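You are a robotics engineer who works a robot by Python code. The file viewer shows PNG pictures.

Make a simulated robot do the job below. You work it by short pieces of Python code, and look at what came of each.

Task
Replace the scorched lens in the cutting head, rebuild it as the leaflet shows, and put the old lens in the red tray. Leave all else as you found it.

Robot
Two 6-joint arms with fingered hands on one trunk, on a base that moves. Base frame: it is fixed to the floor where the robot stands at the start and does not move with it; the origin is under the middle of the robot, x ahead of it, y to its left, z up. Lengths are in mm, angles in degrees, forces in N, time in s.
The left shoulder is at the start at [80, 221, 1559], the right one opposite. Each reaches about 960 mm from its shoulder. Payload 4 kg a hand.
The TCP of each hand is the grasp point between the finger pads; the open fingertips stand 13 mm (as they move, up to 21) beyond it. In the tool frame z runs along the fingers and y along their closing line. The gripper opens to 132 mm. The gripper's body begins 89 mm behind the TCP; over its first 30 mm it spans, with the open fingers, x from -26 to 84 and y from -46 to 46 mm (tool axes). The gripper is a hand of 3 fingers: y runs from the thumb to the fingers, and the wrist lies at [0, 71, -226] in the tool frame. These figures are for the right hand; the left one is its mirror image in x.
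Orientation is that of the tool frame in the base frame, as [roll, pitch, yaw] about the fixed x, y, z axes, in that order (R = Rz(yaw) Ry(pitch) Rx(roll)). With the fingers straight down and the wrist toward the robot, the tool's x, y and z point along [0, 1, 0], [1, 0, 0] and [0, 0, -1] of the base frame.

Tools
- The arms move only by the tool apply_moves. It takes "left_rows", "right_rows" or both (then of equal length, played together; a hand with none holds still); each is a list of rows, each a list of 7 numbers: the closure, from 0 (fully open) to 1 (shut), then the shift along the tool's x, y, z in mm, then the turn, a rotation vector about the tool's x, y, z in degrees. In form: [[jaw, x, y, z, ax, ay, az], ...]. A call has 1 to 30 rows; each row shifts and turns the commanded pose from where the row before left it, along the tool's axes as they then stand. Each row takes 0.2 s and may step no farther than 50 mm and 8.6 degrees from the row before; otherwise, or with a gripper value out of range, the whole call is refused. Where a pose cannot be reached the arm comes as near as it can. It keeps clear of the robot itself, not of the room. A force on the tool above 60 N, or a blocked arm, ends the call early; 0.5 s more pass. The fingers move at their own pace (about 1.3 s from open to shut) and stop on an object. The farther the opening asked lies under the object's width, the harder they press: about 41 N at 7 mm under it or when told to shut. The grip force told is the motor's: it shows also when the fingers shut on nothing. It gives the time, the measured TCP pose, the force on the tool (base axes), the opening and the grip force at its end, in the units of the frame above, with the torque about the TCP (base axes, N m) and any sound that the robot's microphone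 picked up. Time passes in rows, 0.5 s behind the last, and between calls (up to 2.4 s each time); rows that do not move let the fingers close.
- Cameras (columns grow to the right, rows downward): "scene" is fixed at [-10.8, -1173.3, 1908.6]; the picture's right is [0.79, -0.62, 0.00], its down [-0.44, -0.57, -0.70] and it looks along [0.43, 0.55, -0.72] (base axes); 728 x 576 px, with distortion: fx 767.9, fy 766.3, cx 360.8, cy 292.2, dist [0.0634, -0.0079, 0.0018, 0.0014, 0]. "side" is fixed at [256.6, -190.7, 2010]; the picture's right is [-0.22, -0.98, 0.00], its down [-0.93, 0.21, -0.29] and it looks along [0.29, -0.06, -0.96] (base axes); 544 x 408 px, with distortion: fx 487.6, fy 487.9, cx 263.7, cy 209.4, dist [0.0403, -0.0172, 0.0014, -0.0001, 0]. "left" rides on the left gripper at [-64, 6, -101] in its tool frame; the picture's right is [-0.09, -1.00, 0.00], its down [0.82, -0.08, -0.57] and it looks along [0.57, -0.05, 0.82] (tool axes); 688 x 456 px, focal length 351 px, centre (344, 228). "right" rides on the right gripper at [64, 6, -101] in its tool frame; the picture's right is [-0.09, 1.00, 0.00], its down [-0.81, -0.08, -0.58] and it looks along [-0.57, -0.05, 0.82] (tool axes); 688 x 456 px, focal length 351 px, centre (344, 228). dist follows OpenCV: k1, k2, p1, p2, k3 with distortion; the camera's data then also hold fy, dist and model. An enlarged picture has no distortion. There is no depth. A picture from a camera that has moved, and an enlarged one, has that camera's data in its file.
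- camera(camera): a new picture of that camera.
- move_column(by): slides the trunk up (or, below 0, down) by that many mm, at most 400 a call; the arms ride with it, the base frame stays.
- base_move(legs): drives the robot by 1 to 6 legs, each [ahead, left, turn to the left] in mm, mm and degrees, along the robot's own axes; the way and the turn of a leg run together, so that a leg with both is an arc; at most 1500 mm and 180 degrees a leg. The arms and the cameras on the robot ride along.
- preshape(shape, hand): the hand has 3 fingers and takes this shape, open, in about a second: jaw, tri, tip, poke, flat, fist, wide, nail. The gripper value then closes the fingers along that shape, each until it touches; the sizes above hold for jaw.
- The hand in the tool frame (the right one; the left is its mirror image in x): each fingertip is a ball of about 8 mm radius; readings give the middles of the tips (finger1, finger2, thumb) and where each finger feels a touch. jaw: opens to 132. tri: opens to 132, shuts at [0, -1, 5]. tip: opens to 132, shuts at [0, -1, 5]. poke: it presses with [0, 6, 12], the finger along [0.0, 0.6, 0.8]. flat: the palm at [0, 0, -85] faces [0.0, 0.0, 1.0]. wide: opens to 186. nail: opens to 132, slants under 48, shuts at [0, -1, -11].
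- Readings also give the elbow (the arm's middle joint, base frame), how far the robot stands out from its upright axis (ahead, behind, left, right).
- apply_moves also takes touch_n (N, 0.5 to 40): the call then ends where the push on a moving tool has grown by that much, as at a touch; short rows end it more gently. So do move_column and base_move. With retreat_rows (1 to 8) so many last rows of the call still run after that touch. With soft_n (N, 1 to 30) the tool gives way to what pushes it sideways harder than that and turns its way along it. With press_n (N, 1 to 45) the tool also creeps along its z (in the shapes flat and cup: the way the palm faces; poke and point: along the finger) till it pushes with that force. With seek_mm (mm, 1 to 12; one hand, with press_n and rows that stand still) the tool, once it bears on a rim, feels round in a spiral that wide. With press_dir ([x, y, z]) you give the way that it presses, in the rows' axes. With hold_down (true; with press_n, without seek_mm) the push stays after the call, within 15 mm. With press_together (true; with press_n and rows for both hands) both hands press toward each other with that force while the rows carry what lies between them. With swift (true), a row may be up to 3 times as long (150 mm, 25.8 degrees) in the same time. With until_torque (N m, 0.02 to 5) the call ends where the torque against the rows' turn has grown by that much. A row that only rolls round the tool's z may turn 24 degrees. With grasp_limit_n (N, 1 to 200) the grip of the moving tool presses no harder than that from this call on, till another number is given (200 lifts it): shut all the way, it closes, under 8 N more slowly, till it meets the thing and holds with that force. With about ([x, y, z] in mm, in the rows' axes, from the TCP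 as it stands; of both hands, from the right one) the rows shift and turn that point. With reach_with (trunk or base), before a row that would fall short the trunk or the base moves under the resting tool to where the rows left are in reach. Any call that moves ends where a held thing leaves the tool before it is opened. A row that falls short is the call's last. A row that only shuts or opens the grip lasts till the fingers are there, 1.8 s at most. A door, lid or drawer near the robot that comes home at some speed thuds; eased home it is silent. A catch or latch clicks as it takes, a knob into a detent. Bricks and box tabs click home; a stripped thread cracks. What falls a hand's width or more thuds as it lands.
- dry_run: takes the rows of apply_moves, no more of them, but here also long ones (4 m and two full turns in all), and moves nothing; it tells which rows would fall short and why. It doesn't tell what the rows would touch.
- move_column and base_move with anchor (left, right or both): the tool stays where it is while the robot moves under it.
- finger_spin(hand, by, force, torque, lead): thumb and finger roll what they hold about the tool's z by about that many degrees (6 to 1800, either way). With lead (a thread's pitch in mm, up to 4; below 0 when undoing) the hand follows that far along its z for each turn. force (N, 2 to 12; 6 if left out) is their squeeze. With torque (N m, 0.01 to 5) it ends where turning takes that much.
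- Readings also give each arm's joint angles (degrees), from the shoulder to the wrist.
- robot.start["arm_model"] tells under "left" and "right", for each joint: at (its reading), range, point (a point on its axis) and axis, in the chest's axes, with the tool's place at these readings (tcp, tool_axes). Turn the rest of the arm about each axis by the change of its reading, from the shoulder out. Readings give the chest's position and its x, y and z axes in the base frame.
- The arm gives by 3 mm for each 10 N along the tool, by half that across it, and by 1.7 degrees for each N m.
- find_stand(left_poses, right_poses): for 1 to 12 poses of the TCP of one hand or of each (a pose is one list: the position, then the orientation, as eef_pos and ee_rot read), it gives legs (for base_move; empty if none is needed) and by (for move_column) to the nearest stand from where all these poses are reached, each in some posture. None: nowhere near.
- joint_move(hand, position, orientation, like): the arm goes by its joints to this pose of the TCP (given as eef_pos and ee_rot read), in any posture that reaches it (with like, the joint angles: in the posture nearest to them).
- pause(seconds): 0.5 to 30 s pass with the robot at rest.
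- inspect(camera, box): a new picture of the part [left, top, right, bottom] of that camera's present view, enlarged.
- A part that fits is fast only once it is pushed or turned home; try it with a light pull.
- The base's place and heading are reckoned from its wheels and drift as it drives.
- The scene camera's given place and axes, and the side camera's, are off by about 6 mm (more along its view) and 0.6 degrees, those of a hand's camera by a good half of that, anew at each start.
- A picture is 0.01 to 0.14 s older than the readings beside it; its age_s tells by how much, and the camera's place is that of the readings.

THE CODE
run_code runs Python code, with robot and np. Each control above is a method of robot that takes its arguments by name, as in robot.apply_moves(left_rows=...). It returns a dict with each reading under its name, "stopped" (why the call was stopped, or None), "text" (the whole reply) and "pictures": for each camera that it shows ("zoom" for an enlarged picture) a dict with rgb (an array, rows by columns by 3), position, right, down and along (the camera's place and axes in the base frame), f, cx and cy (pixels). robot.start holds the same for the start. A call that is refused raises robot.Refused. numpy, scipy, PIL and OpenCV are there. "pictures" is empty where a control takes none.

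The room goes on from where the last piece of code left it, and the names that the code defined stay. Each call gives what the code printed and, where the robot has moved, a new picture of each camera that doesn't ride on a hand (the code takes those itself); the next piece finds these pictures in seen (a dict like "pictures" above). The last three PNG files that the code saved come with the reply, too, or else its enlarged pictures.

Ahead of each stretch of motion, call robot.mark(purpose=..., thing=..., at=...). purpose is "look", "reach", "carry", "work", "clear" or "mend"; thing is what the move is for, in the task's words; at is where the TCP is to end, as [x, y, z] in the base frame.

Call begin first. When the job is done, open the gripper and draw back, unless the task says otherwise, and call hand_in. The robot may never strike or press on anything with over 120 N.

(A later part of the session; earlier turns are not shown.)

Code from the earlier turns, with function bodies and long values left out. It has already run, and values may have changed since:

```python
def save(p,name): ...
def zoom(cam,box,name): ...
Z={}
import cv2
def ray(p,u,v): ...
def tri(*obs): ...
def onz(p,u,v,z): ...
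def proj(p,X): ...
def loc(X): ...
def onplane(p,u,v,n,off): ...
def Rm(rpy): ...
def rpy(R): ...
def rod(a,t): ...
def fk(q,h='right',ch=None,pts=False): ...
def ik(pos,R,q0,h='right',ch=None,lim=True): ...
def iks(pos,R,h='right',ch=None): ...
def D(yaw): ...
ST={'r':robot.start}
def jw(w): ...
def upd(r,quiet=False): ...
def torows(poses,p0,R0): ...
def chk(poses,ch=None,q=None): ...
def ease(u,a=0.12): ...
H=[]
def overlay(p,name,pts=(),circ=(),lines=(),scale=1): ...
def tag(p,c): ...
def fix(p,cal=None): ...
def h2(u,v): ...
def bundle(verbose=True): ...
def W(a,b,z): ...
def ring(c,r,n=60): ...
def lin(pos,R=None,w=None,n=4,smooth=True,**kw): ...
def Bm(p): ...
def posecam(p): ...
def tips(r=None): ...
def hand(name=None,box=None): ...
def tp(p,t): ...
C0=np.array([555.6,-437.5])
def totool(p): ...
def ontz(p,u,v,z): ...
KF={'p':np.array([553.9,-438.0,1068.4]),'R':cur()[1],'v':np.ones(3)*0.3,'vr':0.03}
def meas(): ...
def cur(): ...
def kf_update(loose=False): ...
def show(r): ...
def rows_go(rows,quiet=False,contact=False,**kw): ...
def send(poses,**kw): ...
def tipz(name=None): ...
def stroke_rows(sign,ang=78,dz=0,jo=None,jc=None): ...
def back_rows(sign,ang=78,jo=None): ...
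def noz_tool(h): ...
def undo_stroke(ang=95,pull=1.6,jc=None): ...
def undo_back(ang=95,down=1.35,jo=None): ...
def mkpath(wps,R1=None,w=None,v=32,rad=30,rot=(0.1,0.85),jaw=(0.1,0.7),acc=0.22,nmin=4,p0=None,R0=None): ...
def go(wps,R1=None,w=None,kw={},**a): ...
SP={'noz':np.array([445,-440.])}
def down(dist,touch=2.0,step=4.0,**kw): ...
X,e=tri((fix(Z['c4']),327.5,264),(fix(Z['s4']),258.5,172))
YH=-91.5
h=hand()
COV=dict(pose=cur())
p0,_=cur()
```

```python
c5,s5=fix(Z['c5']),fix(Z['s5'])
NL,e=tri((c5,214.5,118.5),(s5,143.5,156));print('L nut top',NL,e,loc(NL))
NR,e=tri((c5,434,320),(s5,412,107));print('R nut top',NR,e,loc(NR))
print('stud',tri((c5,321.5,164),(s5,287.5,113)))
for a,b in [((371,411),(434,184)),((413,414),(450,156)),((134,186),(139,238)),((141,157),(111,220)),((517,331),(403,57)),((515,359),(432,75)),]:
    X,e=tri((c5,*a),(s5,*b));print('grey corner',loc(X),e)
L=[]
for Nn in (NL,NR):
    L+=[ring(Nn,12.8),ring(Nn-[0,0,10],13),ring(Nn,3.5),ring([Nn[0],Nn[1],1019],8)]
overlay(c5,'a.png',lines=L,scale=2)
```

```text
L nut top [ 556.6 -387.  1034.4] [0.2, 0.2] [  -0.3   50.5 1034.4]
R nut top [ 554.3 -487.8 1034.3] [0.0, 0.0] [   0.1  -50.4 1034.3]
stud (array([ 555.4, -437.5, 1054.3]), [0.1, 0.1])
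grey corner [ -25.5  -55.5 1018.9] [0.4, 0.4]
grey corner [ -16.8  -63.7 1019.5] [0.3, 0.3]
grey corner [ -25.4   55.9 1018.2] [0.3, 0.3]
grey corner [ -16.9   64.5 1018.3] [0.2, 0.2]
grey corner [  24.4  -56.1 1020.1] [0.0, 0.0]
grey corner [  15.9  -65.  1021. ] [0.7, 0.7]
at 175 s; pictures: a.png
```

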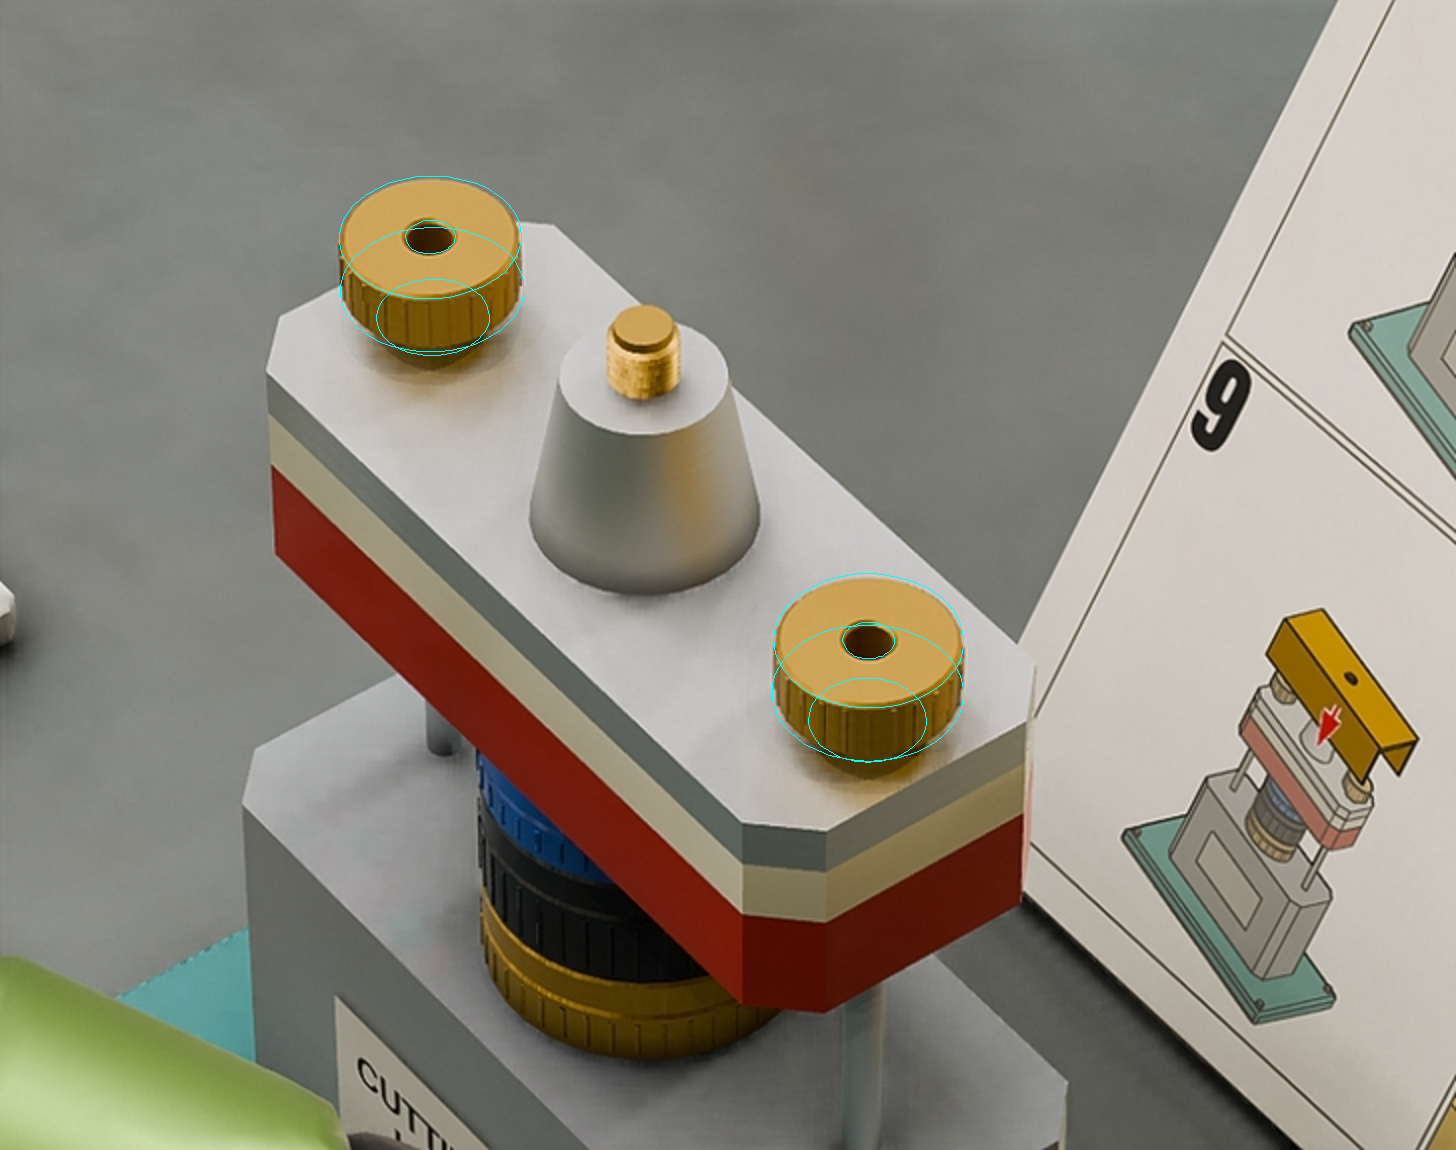

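```python
def toolpt(X,h): a,R=posecam(h);return R.T@(X-a)
c2=fix(tag(Z['c2'],'scene'))
X,e=tri((c2,365,404),(fix(H[3]),*h2(1378,260)));print('distal disc, w37',toolpt(X,H[3]),e)
def ontx(h,u,v,x):
    o,d=ray(totool(h),u,v);return o+d*(x-o[0])/d[0]
for x in (21,23):
    print(x,'w25.7 f1 distal',ontx(H[4],*h2(1302,262),x),'mid',ontx(H[5],568,225,x),'thumb mid',ontx(H[5],115,298,x-12),'thumb distal',ontx(H[5],232,243,0))
    print(x,'w55 f1 distal',ontx(H[0],514,164,x),'mid',ontx(H[0],616,233,x),'thumb mid',ontx(H[0],75,313,x-12),'thumb distal',ontx(H[0],195,252,0))
print('thumb outline w37',[ontx(H[6],*h2(u,v),0) for u,v in [(280,385),(200,425),(120,490),(60,545),(0,560)]])
print('thumb outline w25',[ontx(H[5],u,v,0) for u,v in [(275,187),(255,195),(232,217),(205,235),(165,260),(130,275)]])
for nm,pos in (('R',NR),('L',NL)):
    ok=[];q=np.array([28,12,0,92,18,-68,152.])
    for yaw in range(-118,10,2):
        q,e=ik(np.array([pos[0],pos[1],1036]),D(yaw),q,ch=np.array(ST['r']['chest position']))
        if e<0.5 and abs(q[5])<111 and abs(q[6])<170: ok.append(yaw)
    print(nm,min(ok),max(ok))
print('cone base r',(380-265)/2/c5['f']*((W(0,0,1019)-c5['position'])@c5['along']),'top r',(365-280)/2/c5['f']*((W(0,0,1045)-c5['position'])@c5['along']))
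```

```text
distal disc, w37 [ 20.4  40.2 -12.1] [0.0, 0.0]
21 w25.7 f1 distal [ 21.   35.7 -12.8] mid [ 21.   47.  -44.3] thumb mid [  9.  -52.4 -43.6] thumb distal [  0.  -35.1 -12.9]
21 w55 f1 distal [ 21.   47.7 -15.9] mid [ 21.   54.  -47.9] thumb mid [  9.  -59.5 -47.6] thumb distal [  0.  -46.  -16.2]
23 w25.7 f1 distal [ 23.   34.3 -16.9] mid [ 23.   45.1 -47. ] thumb mid [ 11.  -50.3 -45.7] thumb distal [  0.  -35.1 -12.9]
23 w55 f1 distal [ 23.   45.8 -19.8] mid [ 23.   51.8 -50.4] thumb mid [ 11.  -57.2 -49.5] thumb distal [  0.  -46.  -16.2]
thumb outline w37 [array([  0. , -34.5,  23.5]), array([  0. , -39.8,  17.7]), array([  0. , -43.7,   8.6]), array([  0. , -46.1,   1.5]), array([  0. , -50. ,   0.1])]
thumb outline w25 [array([  0., -27.,  23.]), array([  0. , -34. ,  17.7]), array([  0. , -39.2,   2.8]), array([  0. , -45.8,  -7.2]), array([  0. , -54.4, -19.1]), array([  0. , -62.4, -25. ])]
R -110 -6
L -100 -4
cone base r 15.984544292893194 top r 11.643468078367707
at 175 s; pictures: none, as the robot has not moved
```

```python
def fingerpts(w):
    d=(w-32)/2;out=[]
    for x,ch_ in ((12,[(24+d,5,8.3),(38+.8*d,-13,10.8),(49+.5*d,-45,12)]),(-12,[(24+d,5,8.3),(38+.8*d,-13,10.8),(49+.5*d,-45,12)]),(0,[(-25-d,4,8.5),(-38-.8*d,-13,10.5),(-53-.5*d,-45,13)])):
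        ch_=np.array(ch_)
        for a,b in ((0,1),(1,2)):
            for t in np.linspace(0,1,8):
                y,z,r_=ch_[a]+(ch_[b]-ch_[a])*t;out.append((x,y,z,r_))
    return np.array(out)
prof=[(16-4.4*t,1018.5+27*t) for t in np.linspace(0,1,15)]+[(5,1050),(5,1054.3)];prof=np.array(prof)
def conegap(pos,yaw,w):
    F=fingerpts(w);X=pos+F[:,:3]@D(yaw).T;rr=np.linalg.norm(X[:,:2]-C0,axis=1)
    dd=np.sqrt(np.clip(rr[:,None]-prof[None,:,0],0,None)**2+(X[:,2][:,None]-prof[None,:,1])**2)
    return (dd.min(1)-F[:,3]).min()
for nm,pos in (('R',NR),('L',NL)):
    print(nm,[(y,round(conegap(np.array([pos[0],pos[1],1034.5]),y,32),1)) for y in range(-60,-10,5)])
```

```text
R [(-60, np.float64(20.1)), (-55, np.float64(17.8)), (-50, np.float64(15.3)), (-45, np.float64(12.5)), (-40, np.float64(9.4)), (-35, np.float64(6.1)), (-30, np.float64(2.9)), (-25, np.float64(-0.2)), (-20, np.float64(-3.1)), (-15, np.float64(-5.6))]
L [(-60, np.float64(8.6)), (-55, np.float64(6.3)), (-50, np.float64(3.6)), (-45, np.float64(0.7)), (-40, np.float64(-2.4)), (-35, np.float64(-5.4)), (-30, np.float64(-7.8)), (-25, np.float64(-8.8)), (-20, np.float64(-9.3)), (-15, np.float64(-8.9))]
at 175 s; pictures: none, as the robot has not moved
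```

```python
robot.mark(purpose='clear',thing='yellow cover',at=[455,-628,920])
r=rows_go([[jw(72),0,0,0,0,0,0],[jw(72),0,0,0,0,0,0]],quiet=True)
COV['h3']=hand()
robot.mark(purpose='reach',thing='right thumb nut',at=[NR[0],NR[1],1034])
p0,_=cur()
r=go([[p0[0],p0[1],1075],[NR[0],NR[1],1082],[NR[0],NR[1],1053]],D(-108),w=36,rad=[70,25],rot=(0.2,0.8),jaw=(0.25,0.7),v=38)
h=hand(None,[200,110,480,295]);overlay(fix(h),'a.png',lines=[ring(NR,12.8),ring(NR,3.5),ring(NR-[0,0,10],12.8)],scale=2)
```

```text
H 22 None
t 179.1 pos [555.6, -487.5, 1053.2] rot [179.9, -0.1, -107.9] F [0.1, -0.3, 0.5]  T [0.04, 0.02, -0.02] w 35.5 g 0.1
   tips [[11.5, 26.5, 4.7], [-12.0, 25.6, 4.7], [-0.2, -26.9, 3.7]] touch None q [31.1, 14.7, 0.0, 90.3, 9.2, -66.0, 166.0] chest z 1582.6
   est [ 554.  -487.7 1053.2] [179.95, -0.02, -107.96] innov [-0.8  0.4  0.5] [-0.02, 0.18, 0.12]
H 23 None
at 179 s; pictures: scene, side, a.png
```

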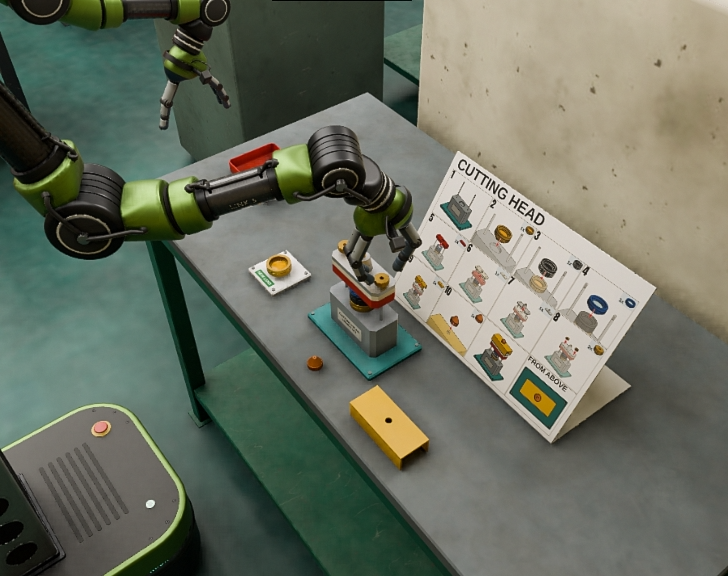

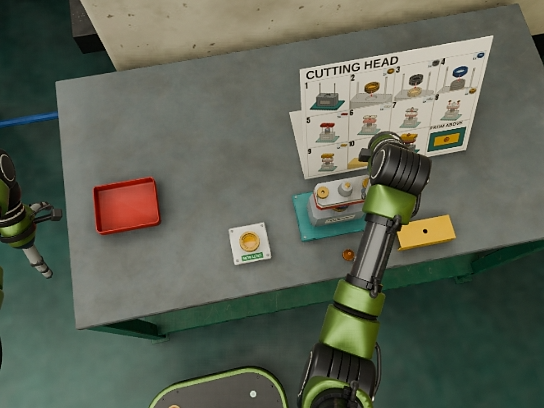

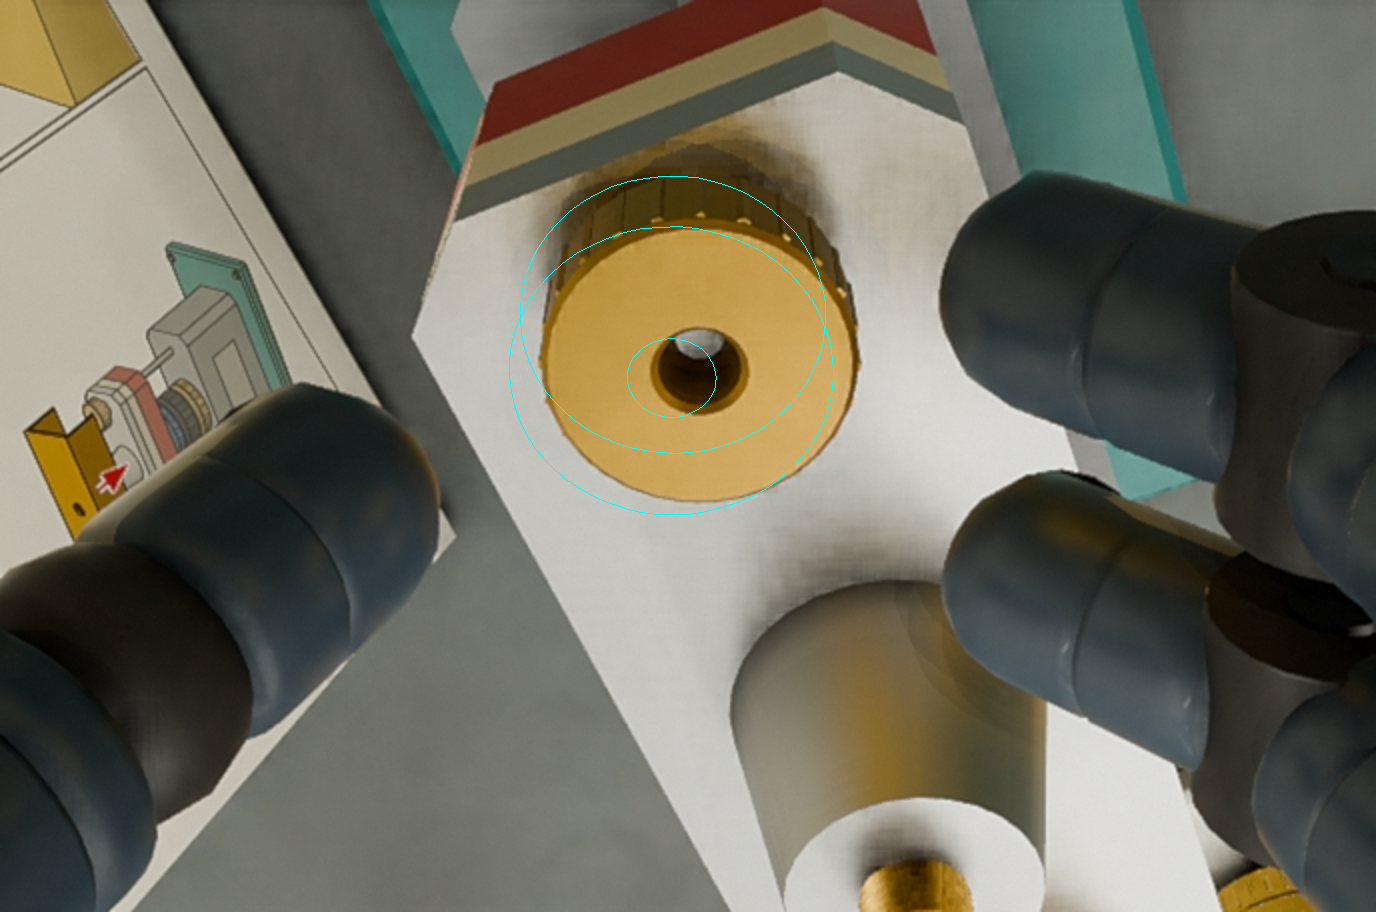

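```python
t=ontz(H[23],*h2(700,370),18.8);print('nut in tool',t)
def anchor(Xw,t):
    "set the pose estimate from a known point Xw seen at tool place t"
    KF['p']=np.array(Xw)-KF['R']@np.array(t);KF['v']=np.ones(3)*0.08;print('anchored',KF['p'])
anchor(NR,t)
r=lin([NR[0]+0.4,NR[1],1034.2],D(-108),w=33,n=4,quiet=True)
robot.mark(purpose='work',thing='right thumb nut: unscrew it',at=[NR[0],NR[1],1040])
JC=jw(5)
r=rows_go([[JC,0,0,0,0,0,0]]*3,grasp_limit_n=25,contact=True)
for k in range(3):
    r=rows_go([[JC,0,0,0,0,0,-5]],contact=True,quiet=True);print(r['right_torque'],r['right_wrist_force'],r['right_ee_rot'],r['right_grasp_force'],r['right_fingertips'])
h=hand('a.png',[200,110,480,295])
```

```text
nut in tool [ 0.7  0.1 18.8]
anchored [ 554.7 -487.2 1053.1]
t 181.8 pos [556.3, -488.3, 1033.3] rot [179.8, -0.1, -107.9] F [4.1, -0.9, 0.4] [1.96, -0.69, 0.19] T [-0.04, 0.03, -0.08] w 19.1 g 24.8
   tips [[12.0, 13.9, 4.2], [-12.1, 15.2, 3.4], [-0.1, -16.5, 2.1]] touch [[7.6, 10.2, 3.7], [-6.9, 11.0, 4.4], [-0.6, -9.5, 2.6]] q [31.1, 14.4, 0.0, 87.4, 9.5, -62.8, 165.5] chest z 1582.3
   est [ 554.6 -487.9 1034.4] [179.97, -0.02, -107.95] innov [ 1.  -0.1 -1. ] [0.05, 0.17, 0.03]
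[-0.02, 0.01, -0.26] [4.7, -0.6, 0.4] [-179.9, 0.3, -103.3] 24.7 [[12.0, 13.9, 4.2], [-11.2, 13.7, 4.1], [-0.8, -15.1, 3.2]]
[0.03, 0.07, -0.36] [4.3, 1.0, -0.1] [180.0, 0.2, -98.6] 24.8 [[12.0, 13.9, 4.2], [-11.2, 13.7, 4.1], [-0.8, -15.1, 3.2]]
[0.01, 0.05, -0.34] [5.3, 0.3, -0.1] [180.0, 0.2, -93.9] 25.7 [[12.0, 13.9, 4.2], [-11.2, 13.7, 4.1], [-0.8, -15.1, 3.2]]
H 24 a.png
at 184 s; pictures: scene, side, a.png
```

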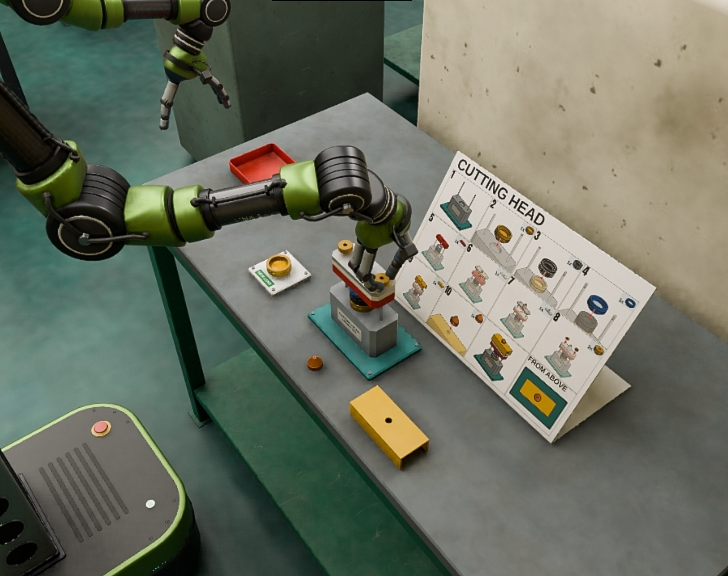

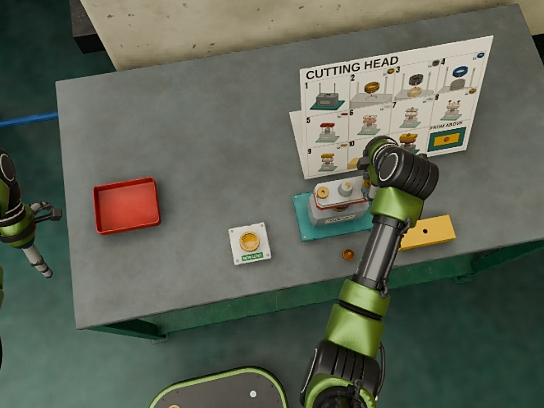

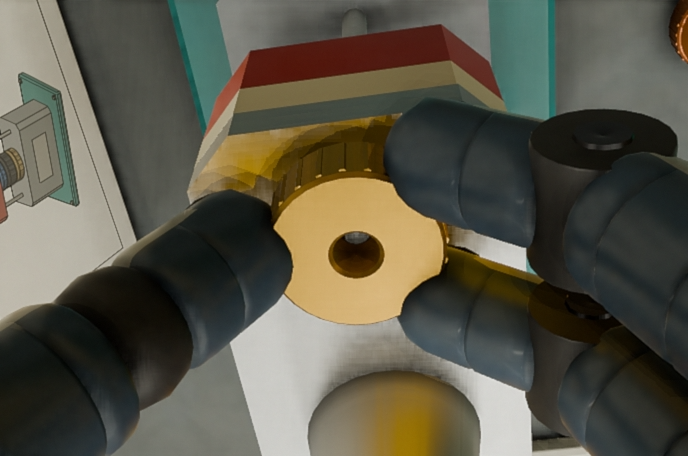

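```python
for k in range(3):
    r=rows_go([[JC,0,0,0,0,0,-19.5]],contact=True,quiet=True);print(r['right_torque'],r['right_wrist_force'],r['right_ee_rot'],r['right_grasp_force'],r['right_fingertips'],r.get('right_touch'))
    if k==0: hand('b.png',[200,110,480,295])
h=hand('a.png',[200,110,480,295])
```

```text
[-0.01, 0.04, -0.07] [3.9, 1.2, 0.0] [-179.9, 0.0, -73.9] 25.2 [[12.0, 13.9, 4.2], [-11.2, 13.7, 4.1], [-0.8, -15.1, 3.2]] [[7.2, 10.4, 4.4], [-7.8, 11.1, 4.7], [-1.7, -9.9, 2.8]]
H 25 b.png
[-0.05, 0.0, -0.09] [4.9, 1.7, -0.2] [-179.9, -0.1, -54.3] 24.8 [[12.0, 13.9, 4.2], [-11.2, 13.7, 4.1], [-0.8, -15.1, 3.2]] [[8.5, 8.6, 3.8], [-6.5, 10.9, 3.5], [-0.8, -9.9, 3.1]]
[-0.02, -0.01, -0.04] [2.0, 4.2, -0.1] [-180.0, 0.1, -34.8] 24.7 [[12.0, 13.9, 4.2], [-11.2, 13.7, 4.1], [-0.8, -15.1, 3.2]] [[8.4, 10.7, 3.6], [-8.5, 11.2, 4.5], [-0.4, -10.5, 2.9]]
H 26 a.png
at 187 s; pictures: scene, side, b.png, a.png
```

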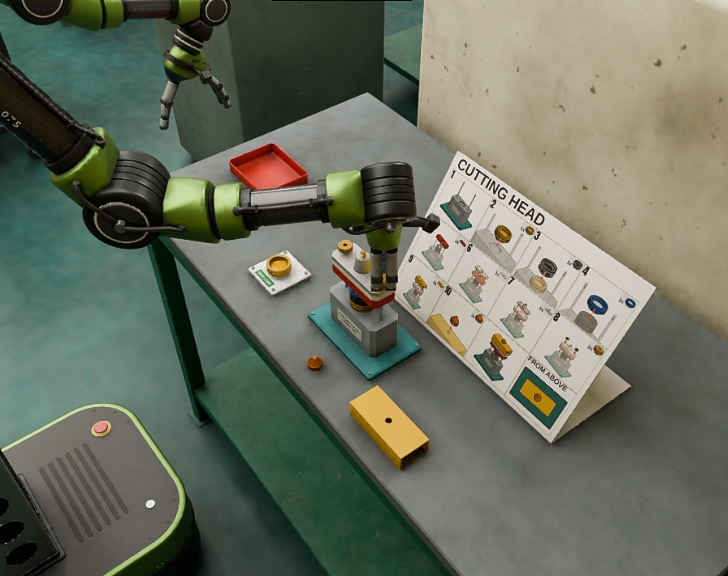

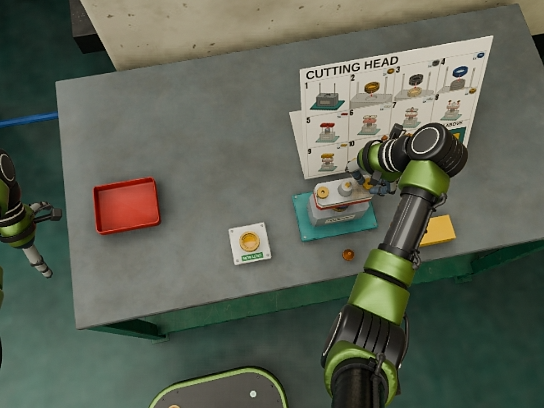

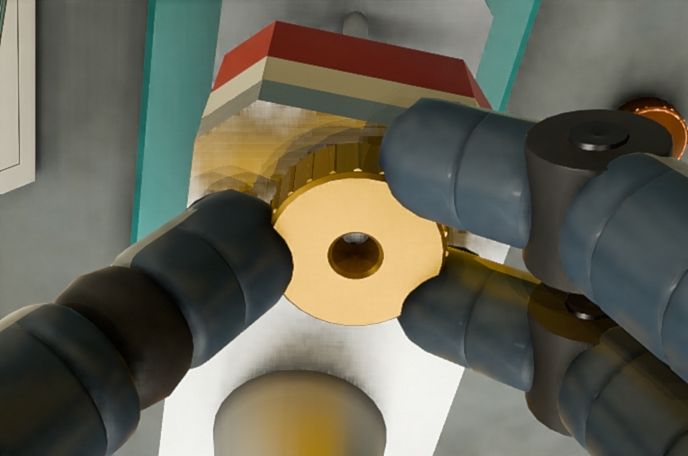

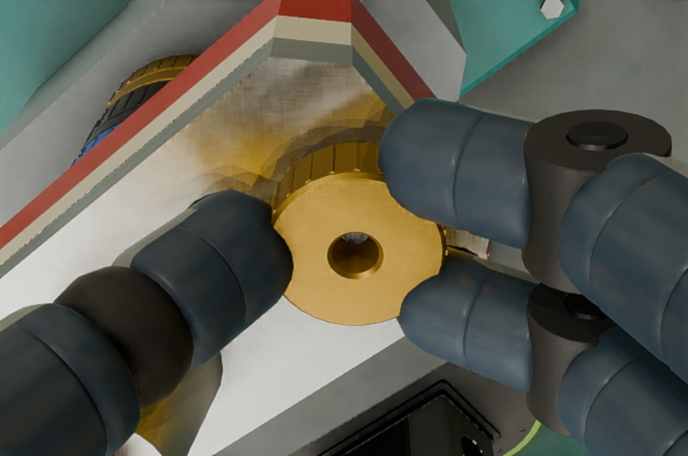

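```python
JO=jw(32)
def nutrise(side):
    p=robot.inspect(camera='scene',box=[325,225,415,320])['pictures']['zoom'];ST['zp']=p
    u0,v0=(434,320) if side=='R' else (214,118)
    a=np.asarray(Z['c5']['rgb']).astype(np.float32);b=np.asarray(p['rgb']).astype(np.float32)
    T_=a[v0-14:v0+15,u0-18:u0+19];Sx=b[v0-50:v0+22,u0-26:u0+27]
    m=cv2.matchTemplate(Sx,T_,cv2.TM_CCOEFF_NORMED);v,u=np.unravel_index(np.argmax(m),m.shape)
    dv=0 if v in(0,m.shape[0]-1) else 0.5*(m[v-1,u]-m[v+1,u])/(m[v-1,u]-2*m[v,u]+m[v+1,u])
    k=proj(c5,(NR if side=='R' else NL))[1]-proj(c5,(NR if side=='R' else NL)+[0,0,1])[1]
    rise=(36-v-dv)/k;print('nut',side,'rise',round(float(rise),2),'du',u-8,'score',round(float(m.max()),2));return rise
def cyc(sign,ang,nrow,dz_back=0,dz_stroke=0):
    "open, wind back, pinch, stroke"
    return [[JO,0,0,0,0,0,0]]+[[JO,0,0,dz_back/nrow,0,0,-sign*ang/nrow]]*nrow+[[JC,0,0,0,0,0,0]]+[[JC,0,0,dz_stroke/nrow,0,0,sign*ang/nrow]]*nrow
for k in range(3):
    r=rows_go(cyc(-1,72,3,0,-0.2)*3,grasp_limit_n=12,contact=True,quiet=True);print(r['right_torque'],r['right_wrist_force'],r['right_ee_rot'],r['right_eef_pos'],r['stopped'])
    if r['stopped']: break
r=rows_go(cyc(-1,72,3)[:4]);nutrise('R');save(ST['zp'],'b.png')
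h=hand('a.png',[200,110,480,295])
```

```text
[0.01, -0.02, -0.04] [2.6, 3.9, 0.1] [-179.6, -0.1, -35.0] [555.6, -486.2, 1035.4] None
[-0.01, 0.01, -0.01] [3.5, 1.0, 0.0] [-179.9, -0.1, -34.9] [555.5, -487.4, 1036.7] None
[-0.02, 0.02, 0.02] [1.5, 2.7, -0.2] [-179.6, -0.3, -34.8] [555.6, -486.9, 1036.8] None
t 222.2 pos [555.5, -487.5, 1038.2] rot [180.0, 0.1, -106.7] F [0.5, 0.2, 0.1]  T [-0.02, 0.0, -0.02] w 32.4 g 0.1
   tips [[12.2, 23.8, 4.3], [-11.8, 23.4, 4.5], [0.4, -24.8, 3.7]] touch None q [31.5, 14.4, 0.0, 88.0, 10.7, -63.6, 163.9] chest z 1581.8
   est [ 554.6 -487.7 1036.7] [179.99, 0.04, -106.53] innov [-0.2  0.5  1.7] [0.14, -0.09, -0.24]
nut R rise 1.88 du 0 score 0.98
H 27 a.png
at 222 s; pictures: scene, side, b.png, a.png
```

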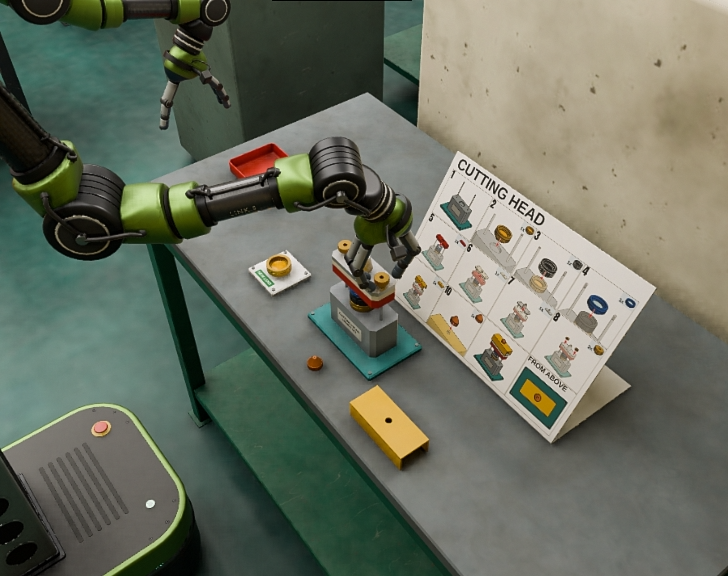

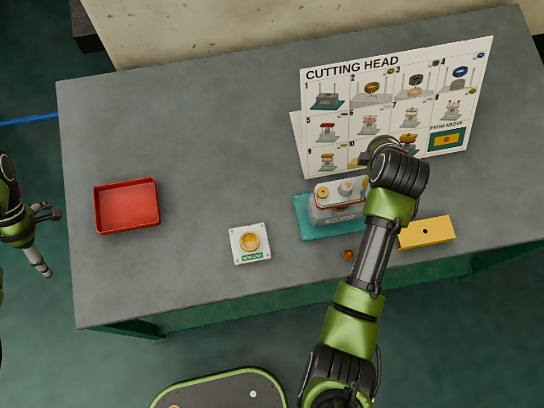

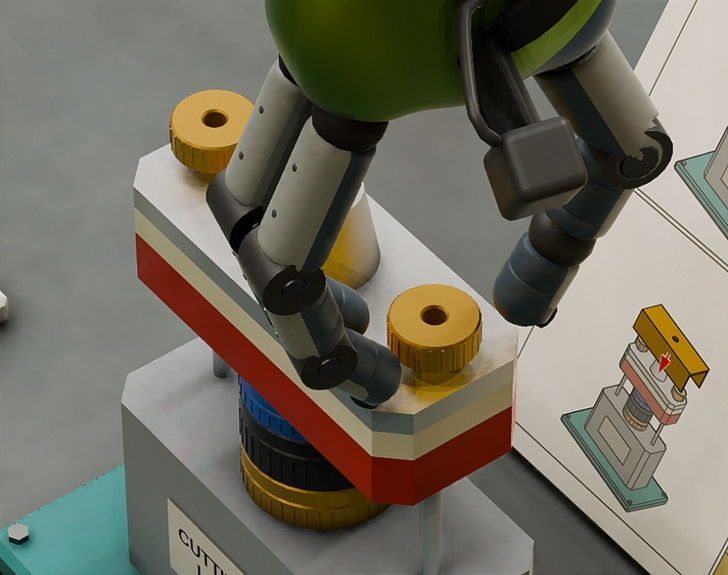

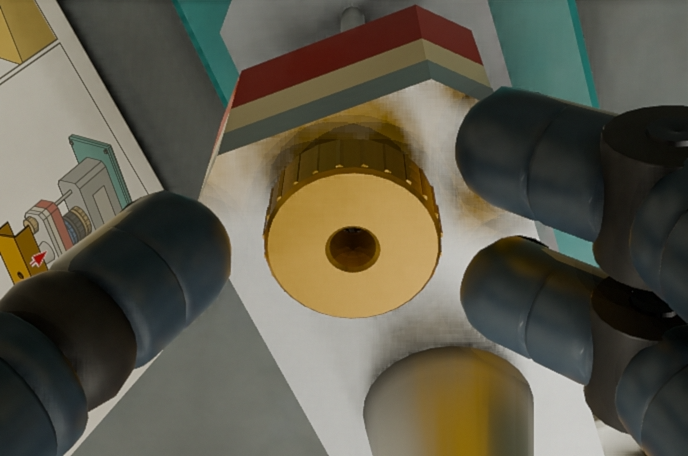

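```python
def pinch_stroke(sign,ang,nrow,dz=0): return [[JC,0,0,0,0,0,0]]+[[JC,0,0,dz/nrow,0,0,sign*ang/nrow]]*nrow
def wind_back(sign,ang,nrow,dz=0): return [[JO,0,0,0,0,0,0]]+[[JO,0,0,dz/nrow,0,0,-sign*ang/nrow]]*nrow
for k in range(2):
    r=rows_go((pinch_stroke(-1,72,3,-0.2)+wind_back(-1,72,3,0.1))*3,grasp_limit_n=12,quiet=True);nutrise('R')
def undo_loop(side,ang,nrow,nmax,pull=3.2):
    for k in range(nmax):
        r=rows_go(pinch_stroke(-1,ang,nrow,-pull)+[[JC,0,0,0,0,0,0]]*2,grasp_limit_n=12,contact=True,quiet=True)
        F=r.get('right_mean force');m=meas()[0];print(k,F,r['right_gripper_width'],'z',round(m[2],1),round(cur()[0][2],1),r['stopped'])
        if r['stopped'] or F[2]>-1.2: return True
        rows_go(wind_back(-1,ang,nrow,pull-ang/360),quiet=True);nutrise(side)
    return False
print(undo_loop('R',72,3,14))
show(ST['r']);h=hand('a.png',[200,110,480,295])
```

```text
nut R rise 2.43 du 0 score 0.97
nut R rise 3.01 du 0 score 0.98
0 [-0.16, 2.98, -3.98] 17.3 z 1040.0 1041.2 None
nut R rise 3.19 du 0 score 0.97
1 [1.2, 3.55, -1.49] 18.6 z 1041.1 1041.7 None
nut R rise 3.4 du 0 score 0.97
2 [1.75, 3.73, -3.21] 19.1 z 1040.6 1042.1 None
nut R rise 3.59 du 0 score 0.96
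3 [1.69, 2.18, -3.79] 17.3 z 1040.7 1042.3 None
nut R rise 3.78 du 0 score 0.98
4 [-0.02, 3.32, -4.4] 16.9 z 1041.1 1042.7 None
nut R rise 3.96 du 0 score 0.96
5 [1.58, 3.83, -3.72] 17.7 z 1042.2 1043.1 None
nut R rise 4.17 du 0 score 0.98
6 [0.86, 3.37, -2.09] 16.8 z 1041.9 1043.4 None
nut R rise 4.35 du 0 score 0.96
7 [1.24, 4.31, -3.39] 17.8 z 1042.1 1043.8 None
nut R rise 4.56 du 0 score 0.98
8 [2.89, 3.56, -3.86] 14.9 z 1042.2 1044.1 None
nut R rise 4.74 du 0 score 0.96
9 [2.2, 4.02, -1.35] 18.4 z 1042.4 1044.4 None
nut R rise 4.93 du 0 score 0.97
10 [0.15, 2.05, -0.34] 19.6 z 1045.0 1044.8 None
True
t 295.2 pos [555.1, -486.7, 1045.7] rot [-179.7, -0.1, -34.8] F [-0.4, -0.3, -0.4] [0.15, 2.05, -0.34] T [-0.01, -0.01, 0.05] w 19.6 g 12.2
   tips [[11.7, 13.7, 4.9], [-12.4, 15.9, 5.0], [-0.6, -16.6, 1.7]] touch [[7.5, 10.2, 4.5], [-7.1, 11.6, 3.5], [-0.8, -9.3, 4.2]] q [37.1, 25.2, 0.0, 73.4, 40.8, -97.6, 93.6] chest z 1583.5
H 28 a.png
at 295 s; pictures: scene, side, a.png
```

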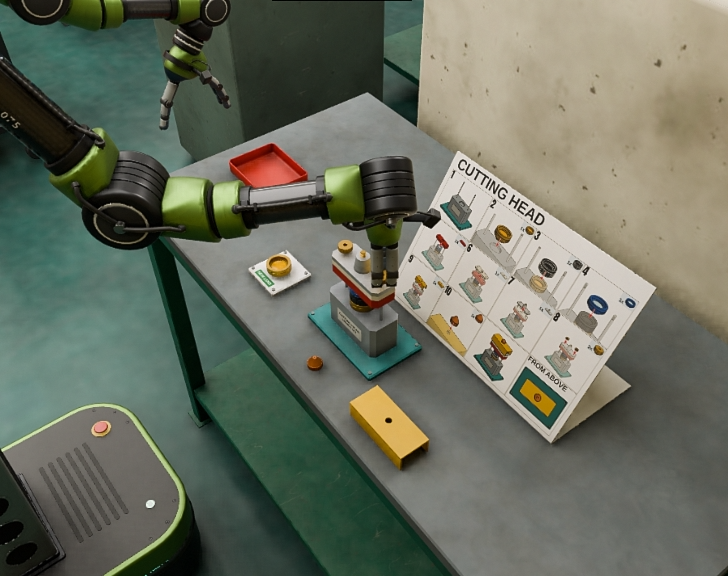

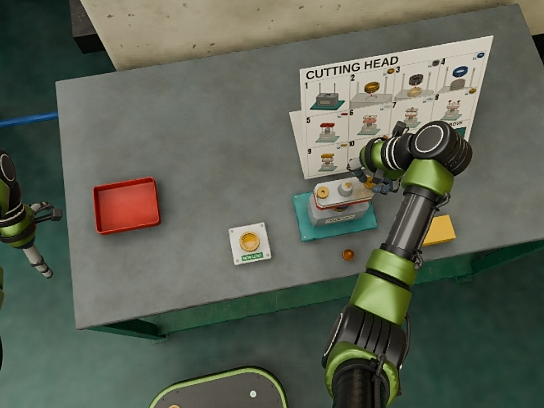

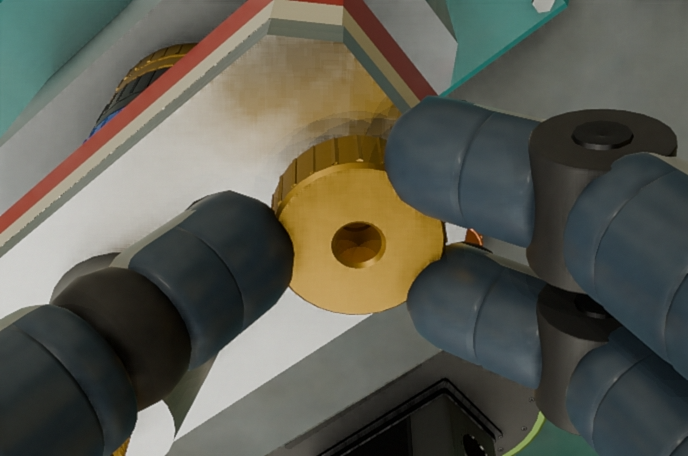

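```python
robot.mark(purpose='carry',thing='right thumb nut: set it on the table',at=[445,-505,868])
p0,_=cur()
r=lin(p0+[0,0,9],n=3,contact=True,quiet=True);F=r['right_wrist_force'];print(F,r['right_gripper_width'],r['right_grasp_force'],r['stopped'])
h=hand('b.png',[200,110,480,295])
if r['right_gripper_width']>15 and abs(F[2])<2 and not r['stopped']:
    r=go([[p0[0],p0[1],1066],[445,-505,1066],[445,-505,878]],D(-70),rad=[10,50],rot=(0.05,0.6),v=30)
    h=hand('a.png',[200,110,480,295])
```

```text
[-0.1, 0.6, -0.7] 18.4 11.8 None
H 29 b.png
t 299.3 pos [444.6, -504.8, 879.1] rot [179.9, 0.2, -70.1] F [0.2, 0.5, -0.5]  T [0.02, 0.0, -0.02] w 18.4 g 12.0
   tips [[11.7, 13.7, 4.9], [-12.4, 15.9, 5.0], [-0.1, -16.0, 3.0]] touch [[8.2, 9.9, 5.7], [-7.4, 12.7, 5.1], [-1.4, -11.1, 5.3]] q [46.1, 9.9, 0.0, 67.1, 40.5, -64.7, 100.1] chest z 1582.4
   est [ 444.9 -504.6  878.4] [179.96, 0.04, -70.0] innov [-0.3  1.   1. ] [0.1, 0.16, -0.02]
H 30 a.png
at 299 s; pictures: scene, side, b.png, a.png
```

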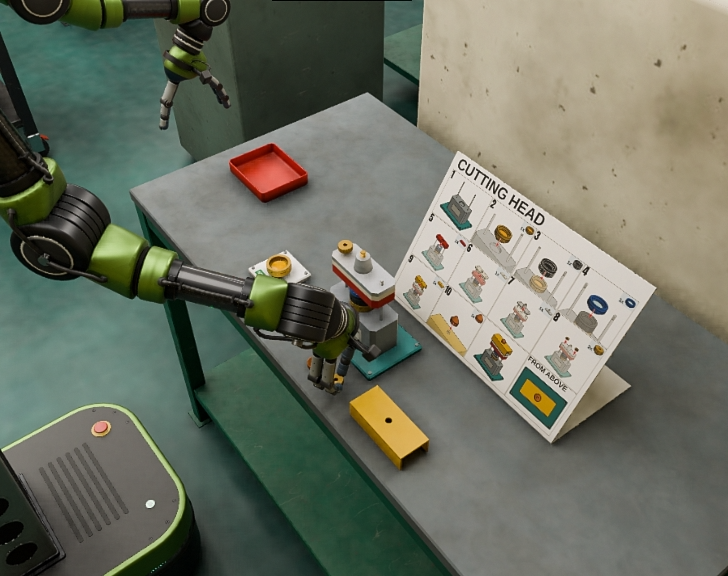

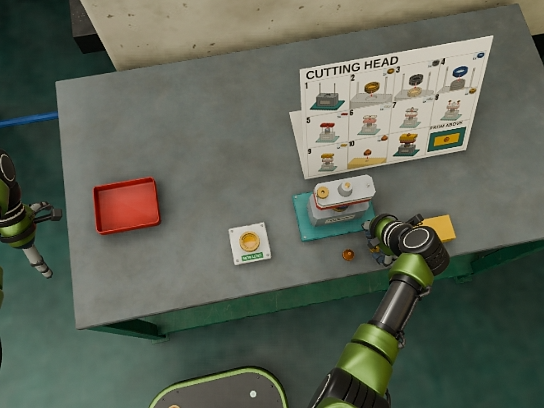

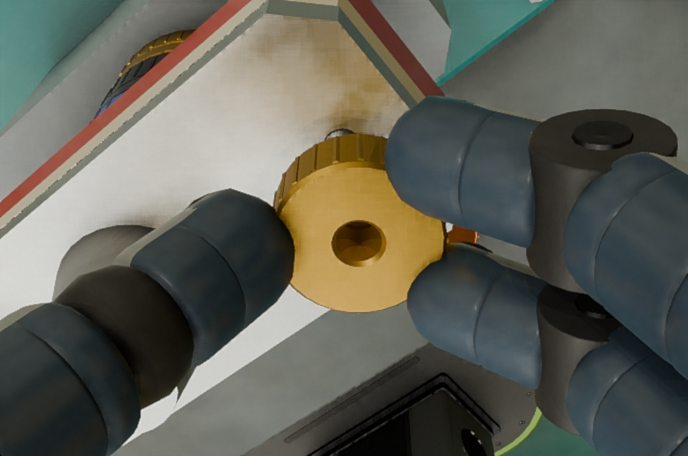

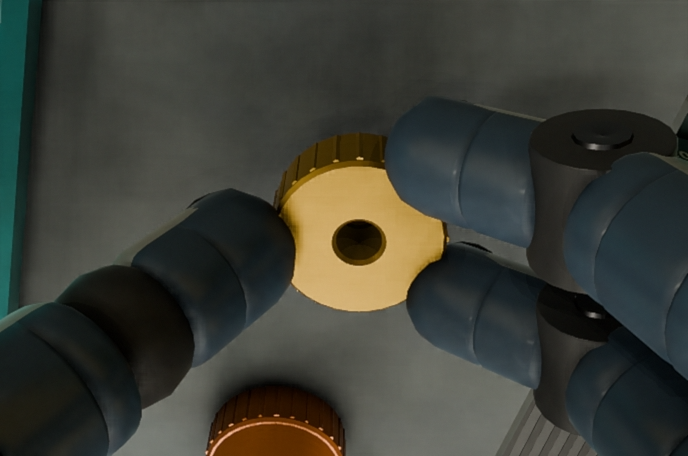

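```python
r=down(14,step=3.5)
SP['R_pose']=cur()
Z['c6']=tag(zoom('scene',[325,225,415,320],'c.png'),'scene')
robot.mark(purpose='clear',thing='right thumb nut',at=[445,-505,900])
r=rows_go([[jw(38),0,0,0,0,0,0],[jw(38),0,0,0,0,0,0]],quiet=True)
SP['R_h']=hand('b.png',[200,110,480,295])
robot.mark(purpose='reach',thing='left thumb nut',at=[NL[0],NL[1],1034])
p0,_=cur()
r=go([[p0[0],p0[1],940],[470,-440,1085],[NL[0],NL[1],1085],[NL[0],NL[1],1053]],D(-99),w=36,rad=[40,50,25],rot=(0.3,0.85),v=38)
h=hand('a.png',[200,110,480,295])
```

```text
t 300.9 pos [444.3, -506.0, 868.5] rot [179.9, 0.2, -70.1] F [-0.7, 0.3, 1.2]  T [-0.03, 0.03, 0.0] w 18.4 g 12.1
   tips [[12.6, 14.4, 3.7], [-11.7, 15.2, 4.1], [-0.1, -16.0, 3.0]] touch [[8.2, 10.4, 4.2], [-7.1, 11.9, 4.0], [-0.6, -10.0, 4.0]] q [46.1, 10.7, 0.0, 64.3, 41.1, -63.3, 98.6] chest z 1582.4
   STOP stopped in row 4 (right hand): the force on the tool changed by as much as was asked; the commanded pose now lies on the row's line, as far along as the tool got
   est [ 445.  -505.3  868.7] [179.93, 0.08, -70.0] innov [ 0.3 -1.3  4.3] [0.08, 0.16, 0.01]
H 31 b.png
t 305.2 pos [553.9, -385.1, 1053.6] rot [179.8, -0.2, -98.9] F [-0.7, -0.4, 0.9]  T [0.03, 0.0, -0.04] w 35.8 g 0.1
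   tips [[12.3, 26.1, 4.1], [-10.6, 26.6, 5.3], [-0.4, -26.4, 4.2]] touch None q [20.7, 8.3, 0.0, 98.6, 8.0, -67.6, 167.8] chest z 1582.7
   est [ 555.4 -386.5 1052.9] [179.95, -0.04, -98.98] innov [-2.9  1.3 -0.1] [-0.13, 0.18, 0.08]
H 32 a.png
at 305 s; pictures: scene, side, c.png, b.png, a.png
```

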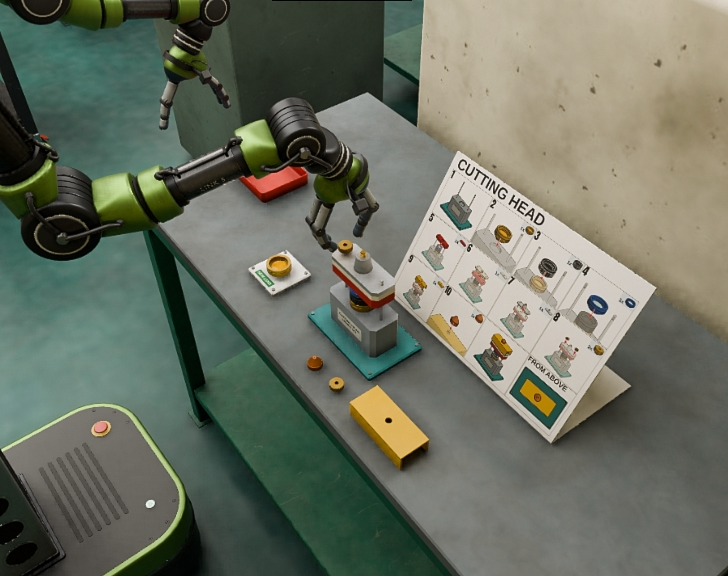

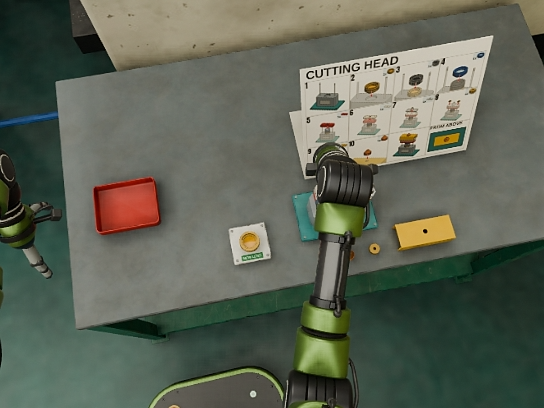

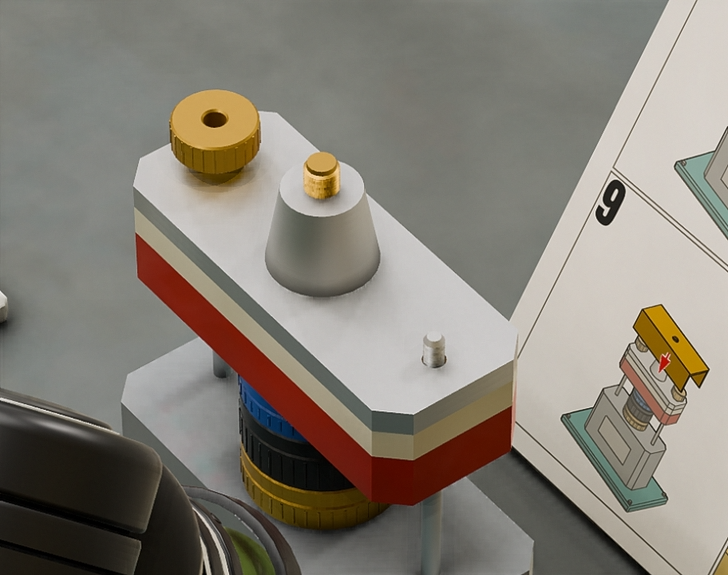

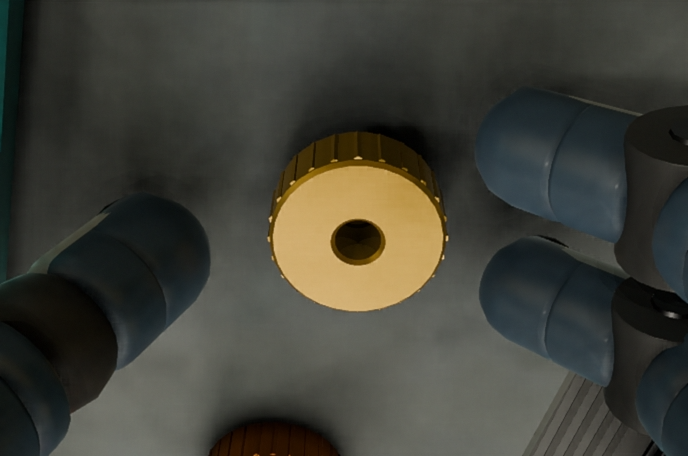

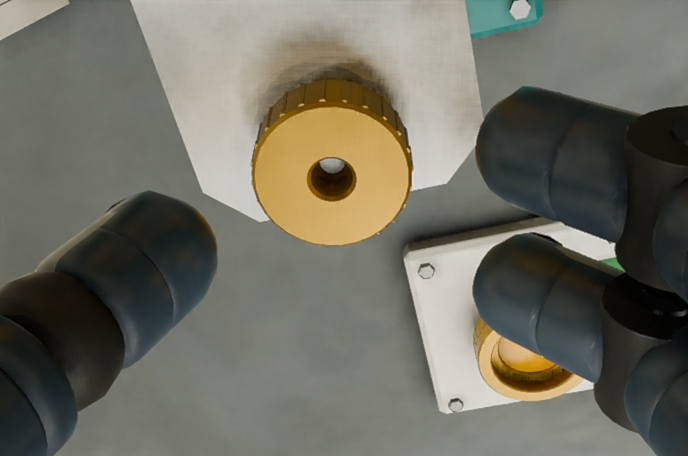

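```python
t=ontz(H[32],332,179,18.6);print('nut in tool',t)
anchor(NL,t)
r=lin([NL[0]+0.6,NL[1],1034.0],D(-99.5),w=33,n=4,quiet=True)
h=hand('a.png',[200,110,480,295])
def nut_px(h,box=(310,400,200,300)):
    g=np.asarray(h['rgb']).astype(np.float32);gray=g[...,0]
    u0,u1,v0,v1=box
    s=cv2.GaussianBlur(gray,(0,0),9)[v0:v1,u0:u1];v,u=np.unravel_index(np.argmin(s),s.shape);u+=u0;v+=v0
    sub=gray[v-45:v+46,u-45:u+46];thr=np.median(sub[[0,-1]])*0.8
    m=(sub<thr).astype(np.uint8);n,lab=cv2.connectedComponents(m);k=lab[45,45]
    pts=np.argwhere(lab==k)[:,::-1].astype(np.int32);hull=cv2.convexHull(pts);M_=cv2.moments(hull)
    return M_['m10']/M_['m00']+u-45,M_['m01']/M_['m00']+v-45
u,v=nut_px(h);print(u,v,ontz(h,u,v,-0.4),meas()[0])
```

```text
nut in tool [ 2.  -2.5 18.6]
anchored [ 554.4 -384.6 1053. ]
H 33 a.png
363.3782547209051 258.20455868896096 [-0.8  1.9 -0.4] [ 558.2 -388.9 1034.6]
at 306 s; pictures: scene, side, a.png
```

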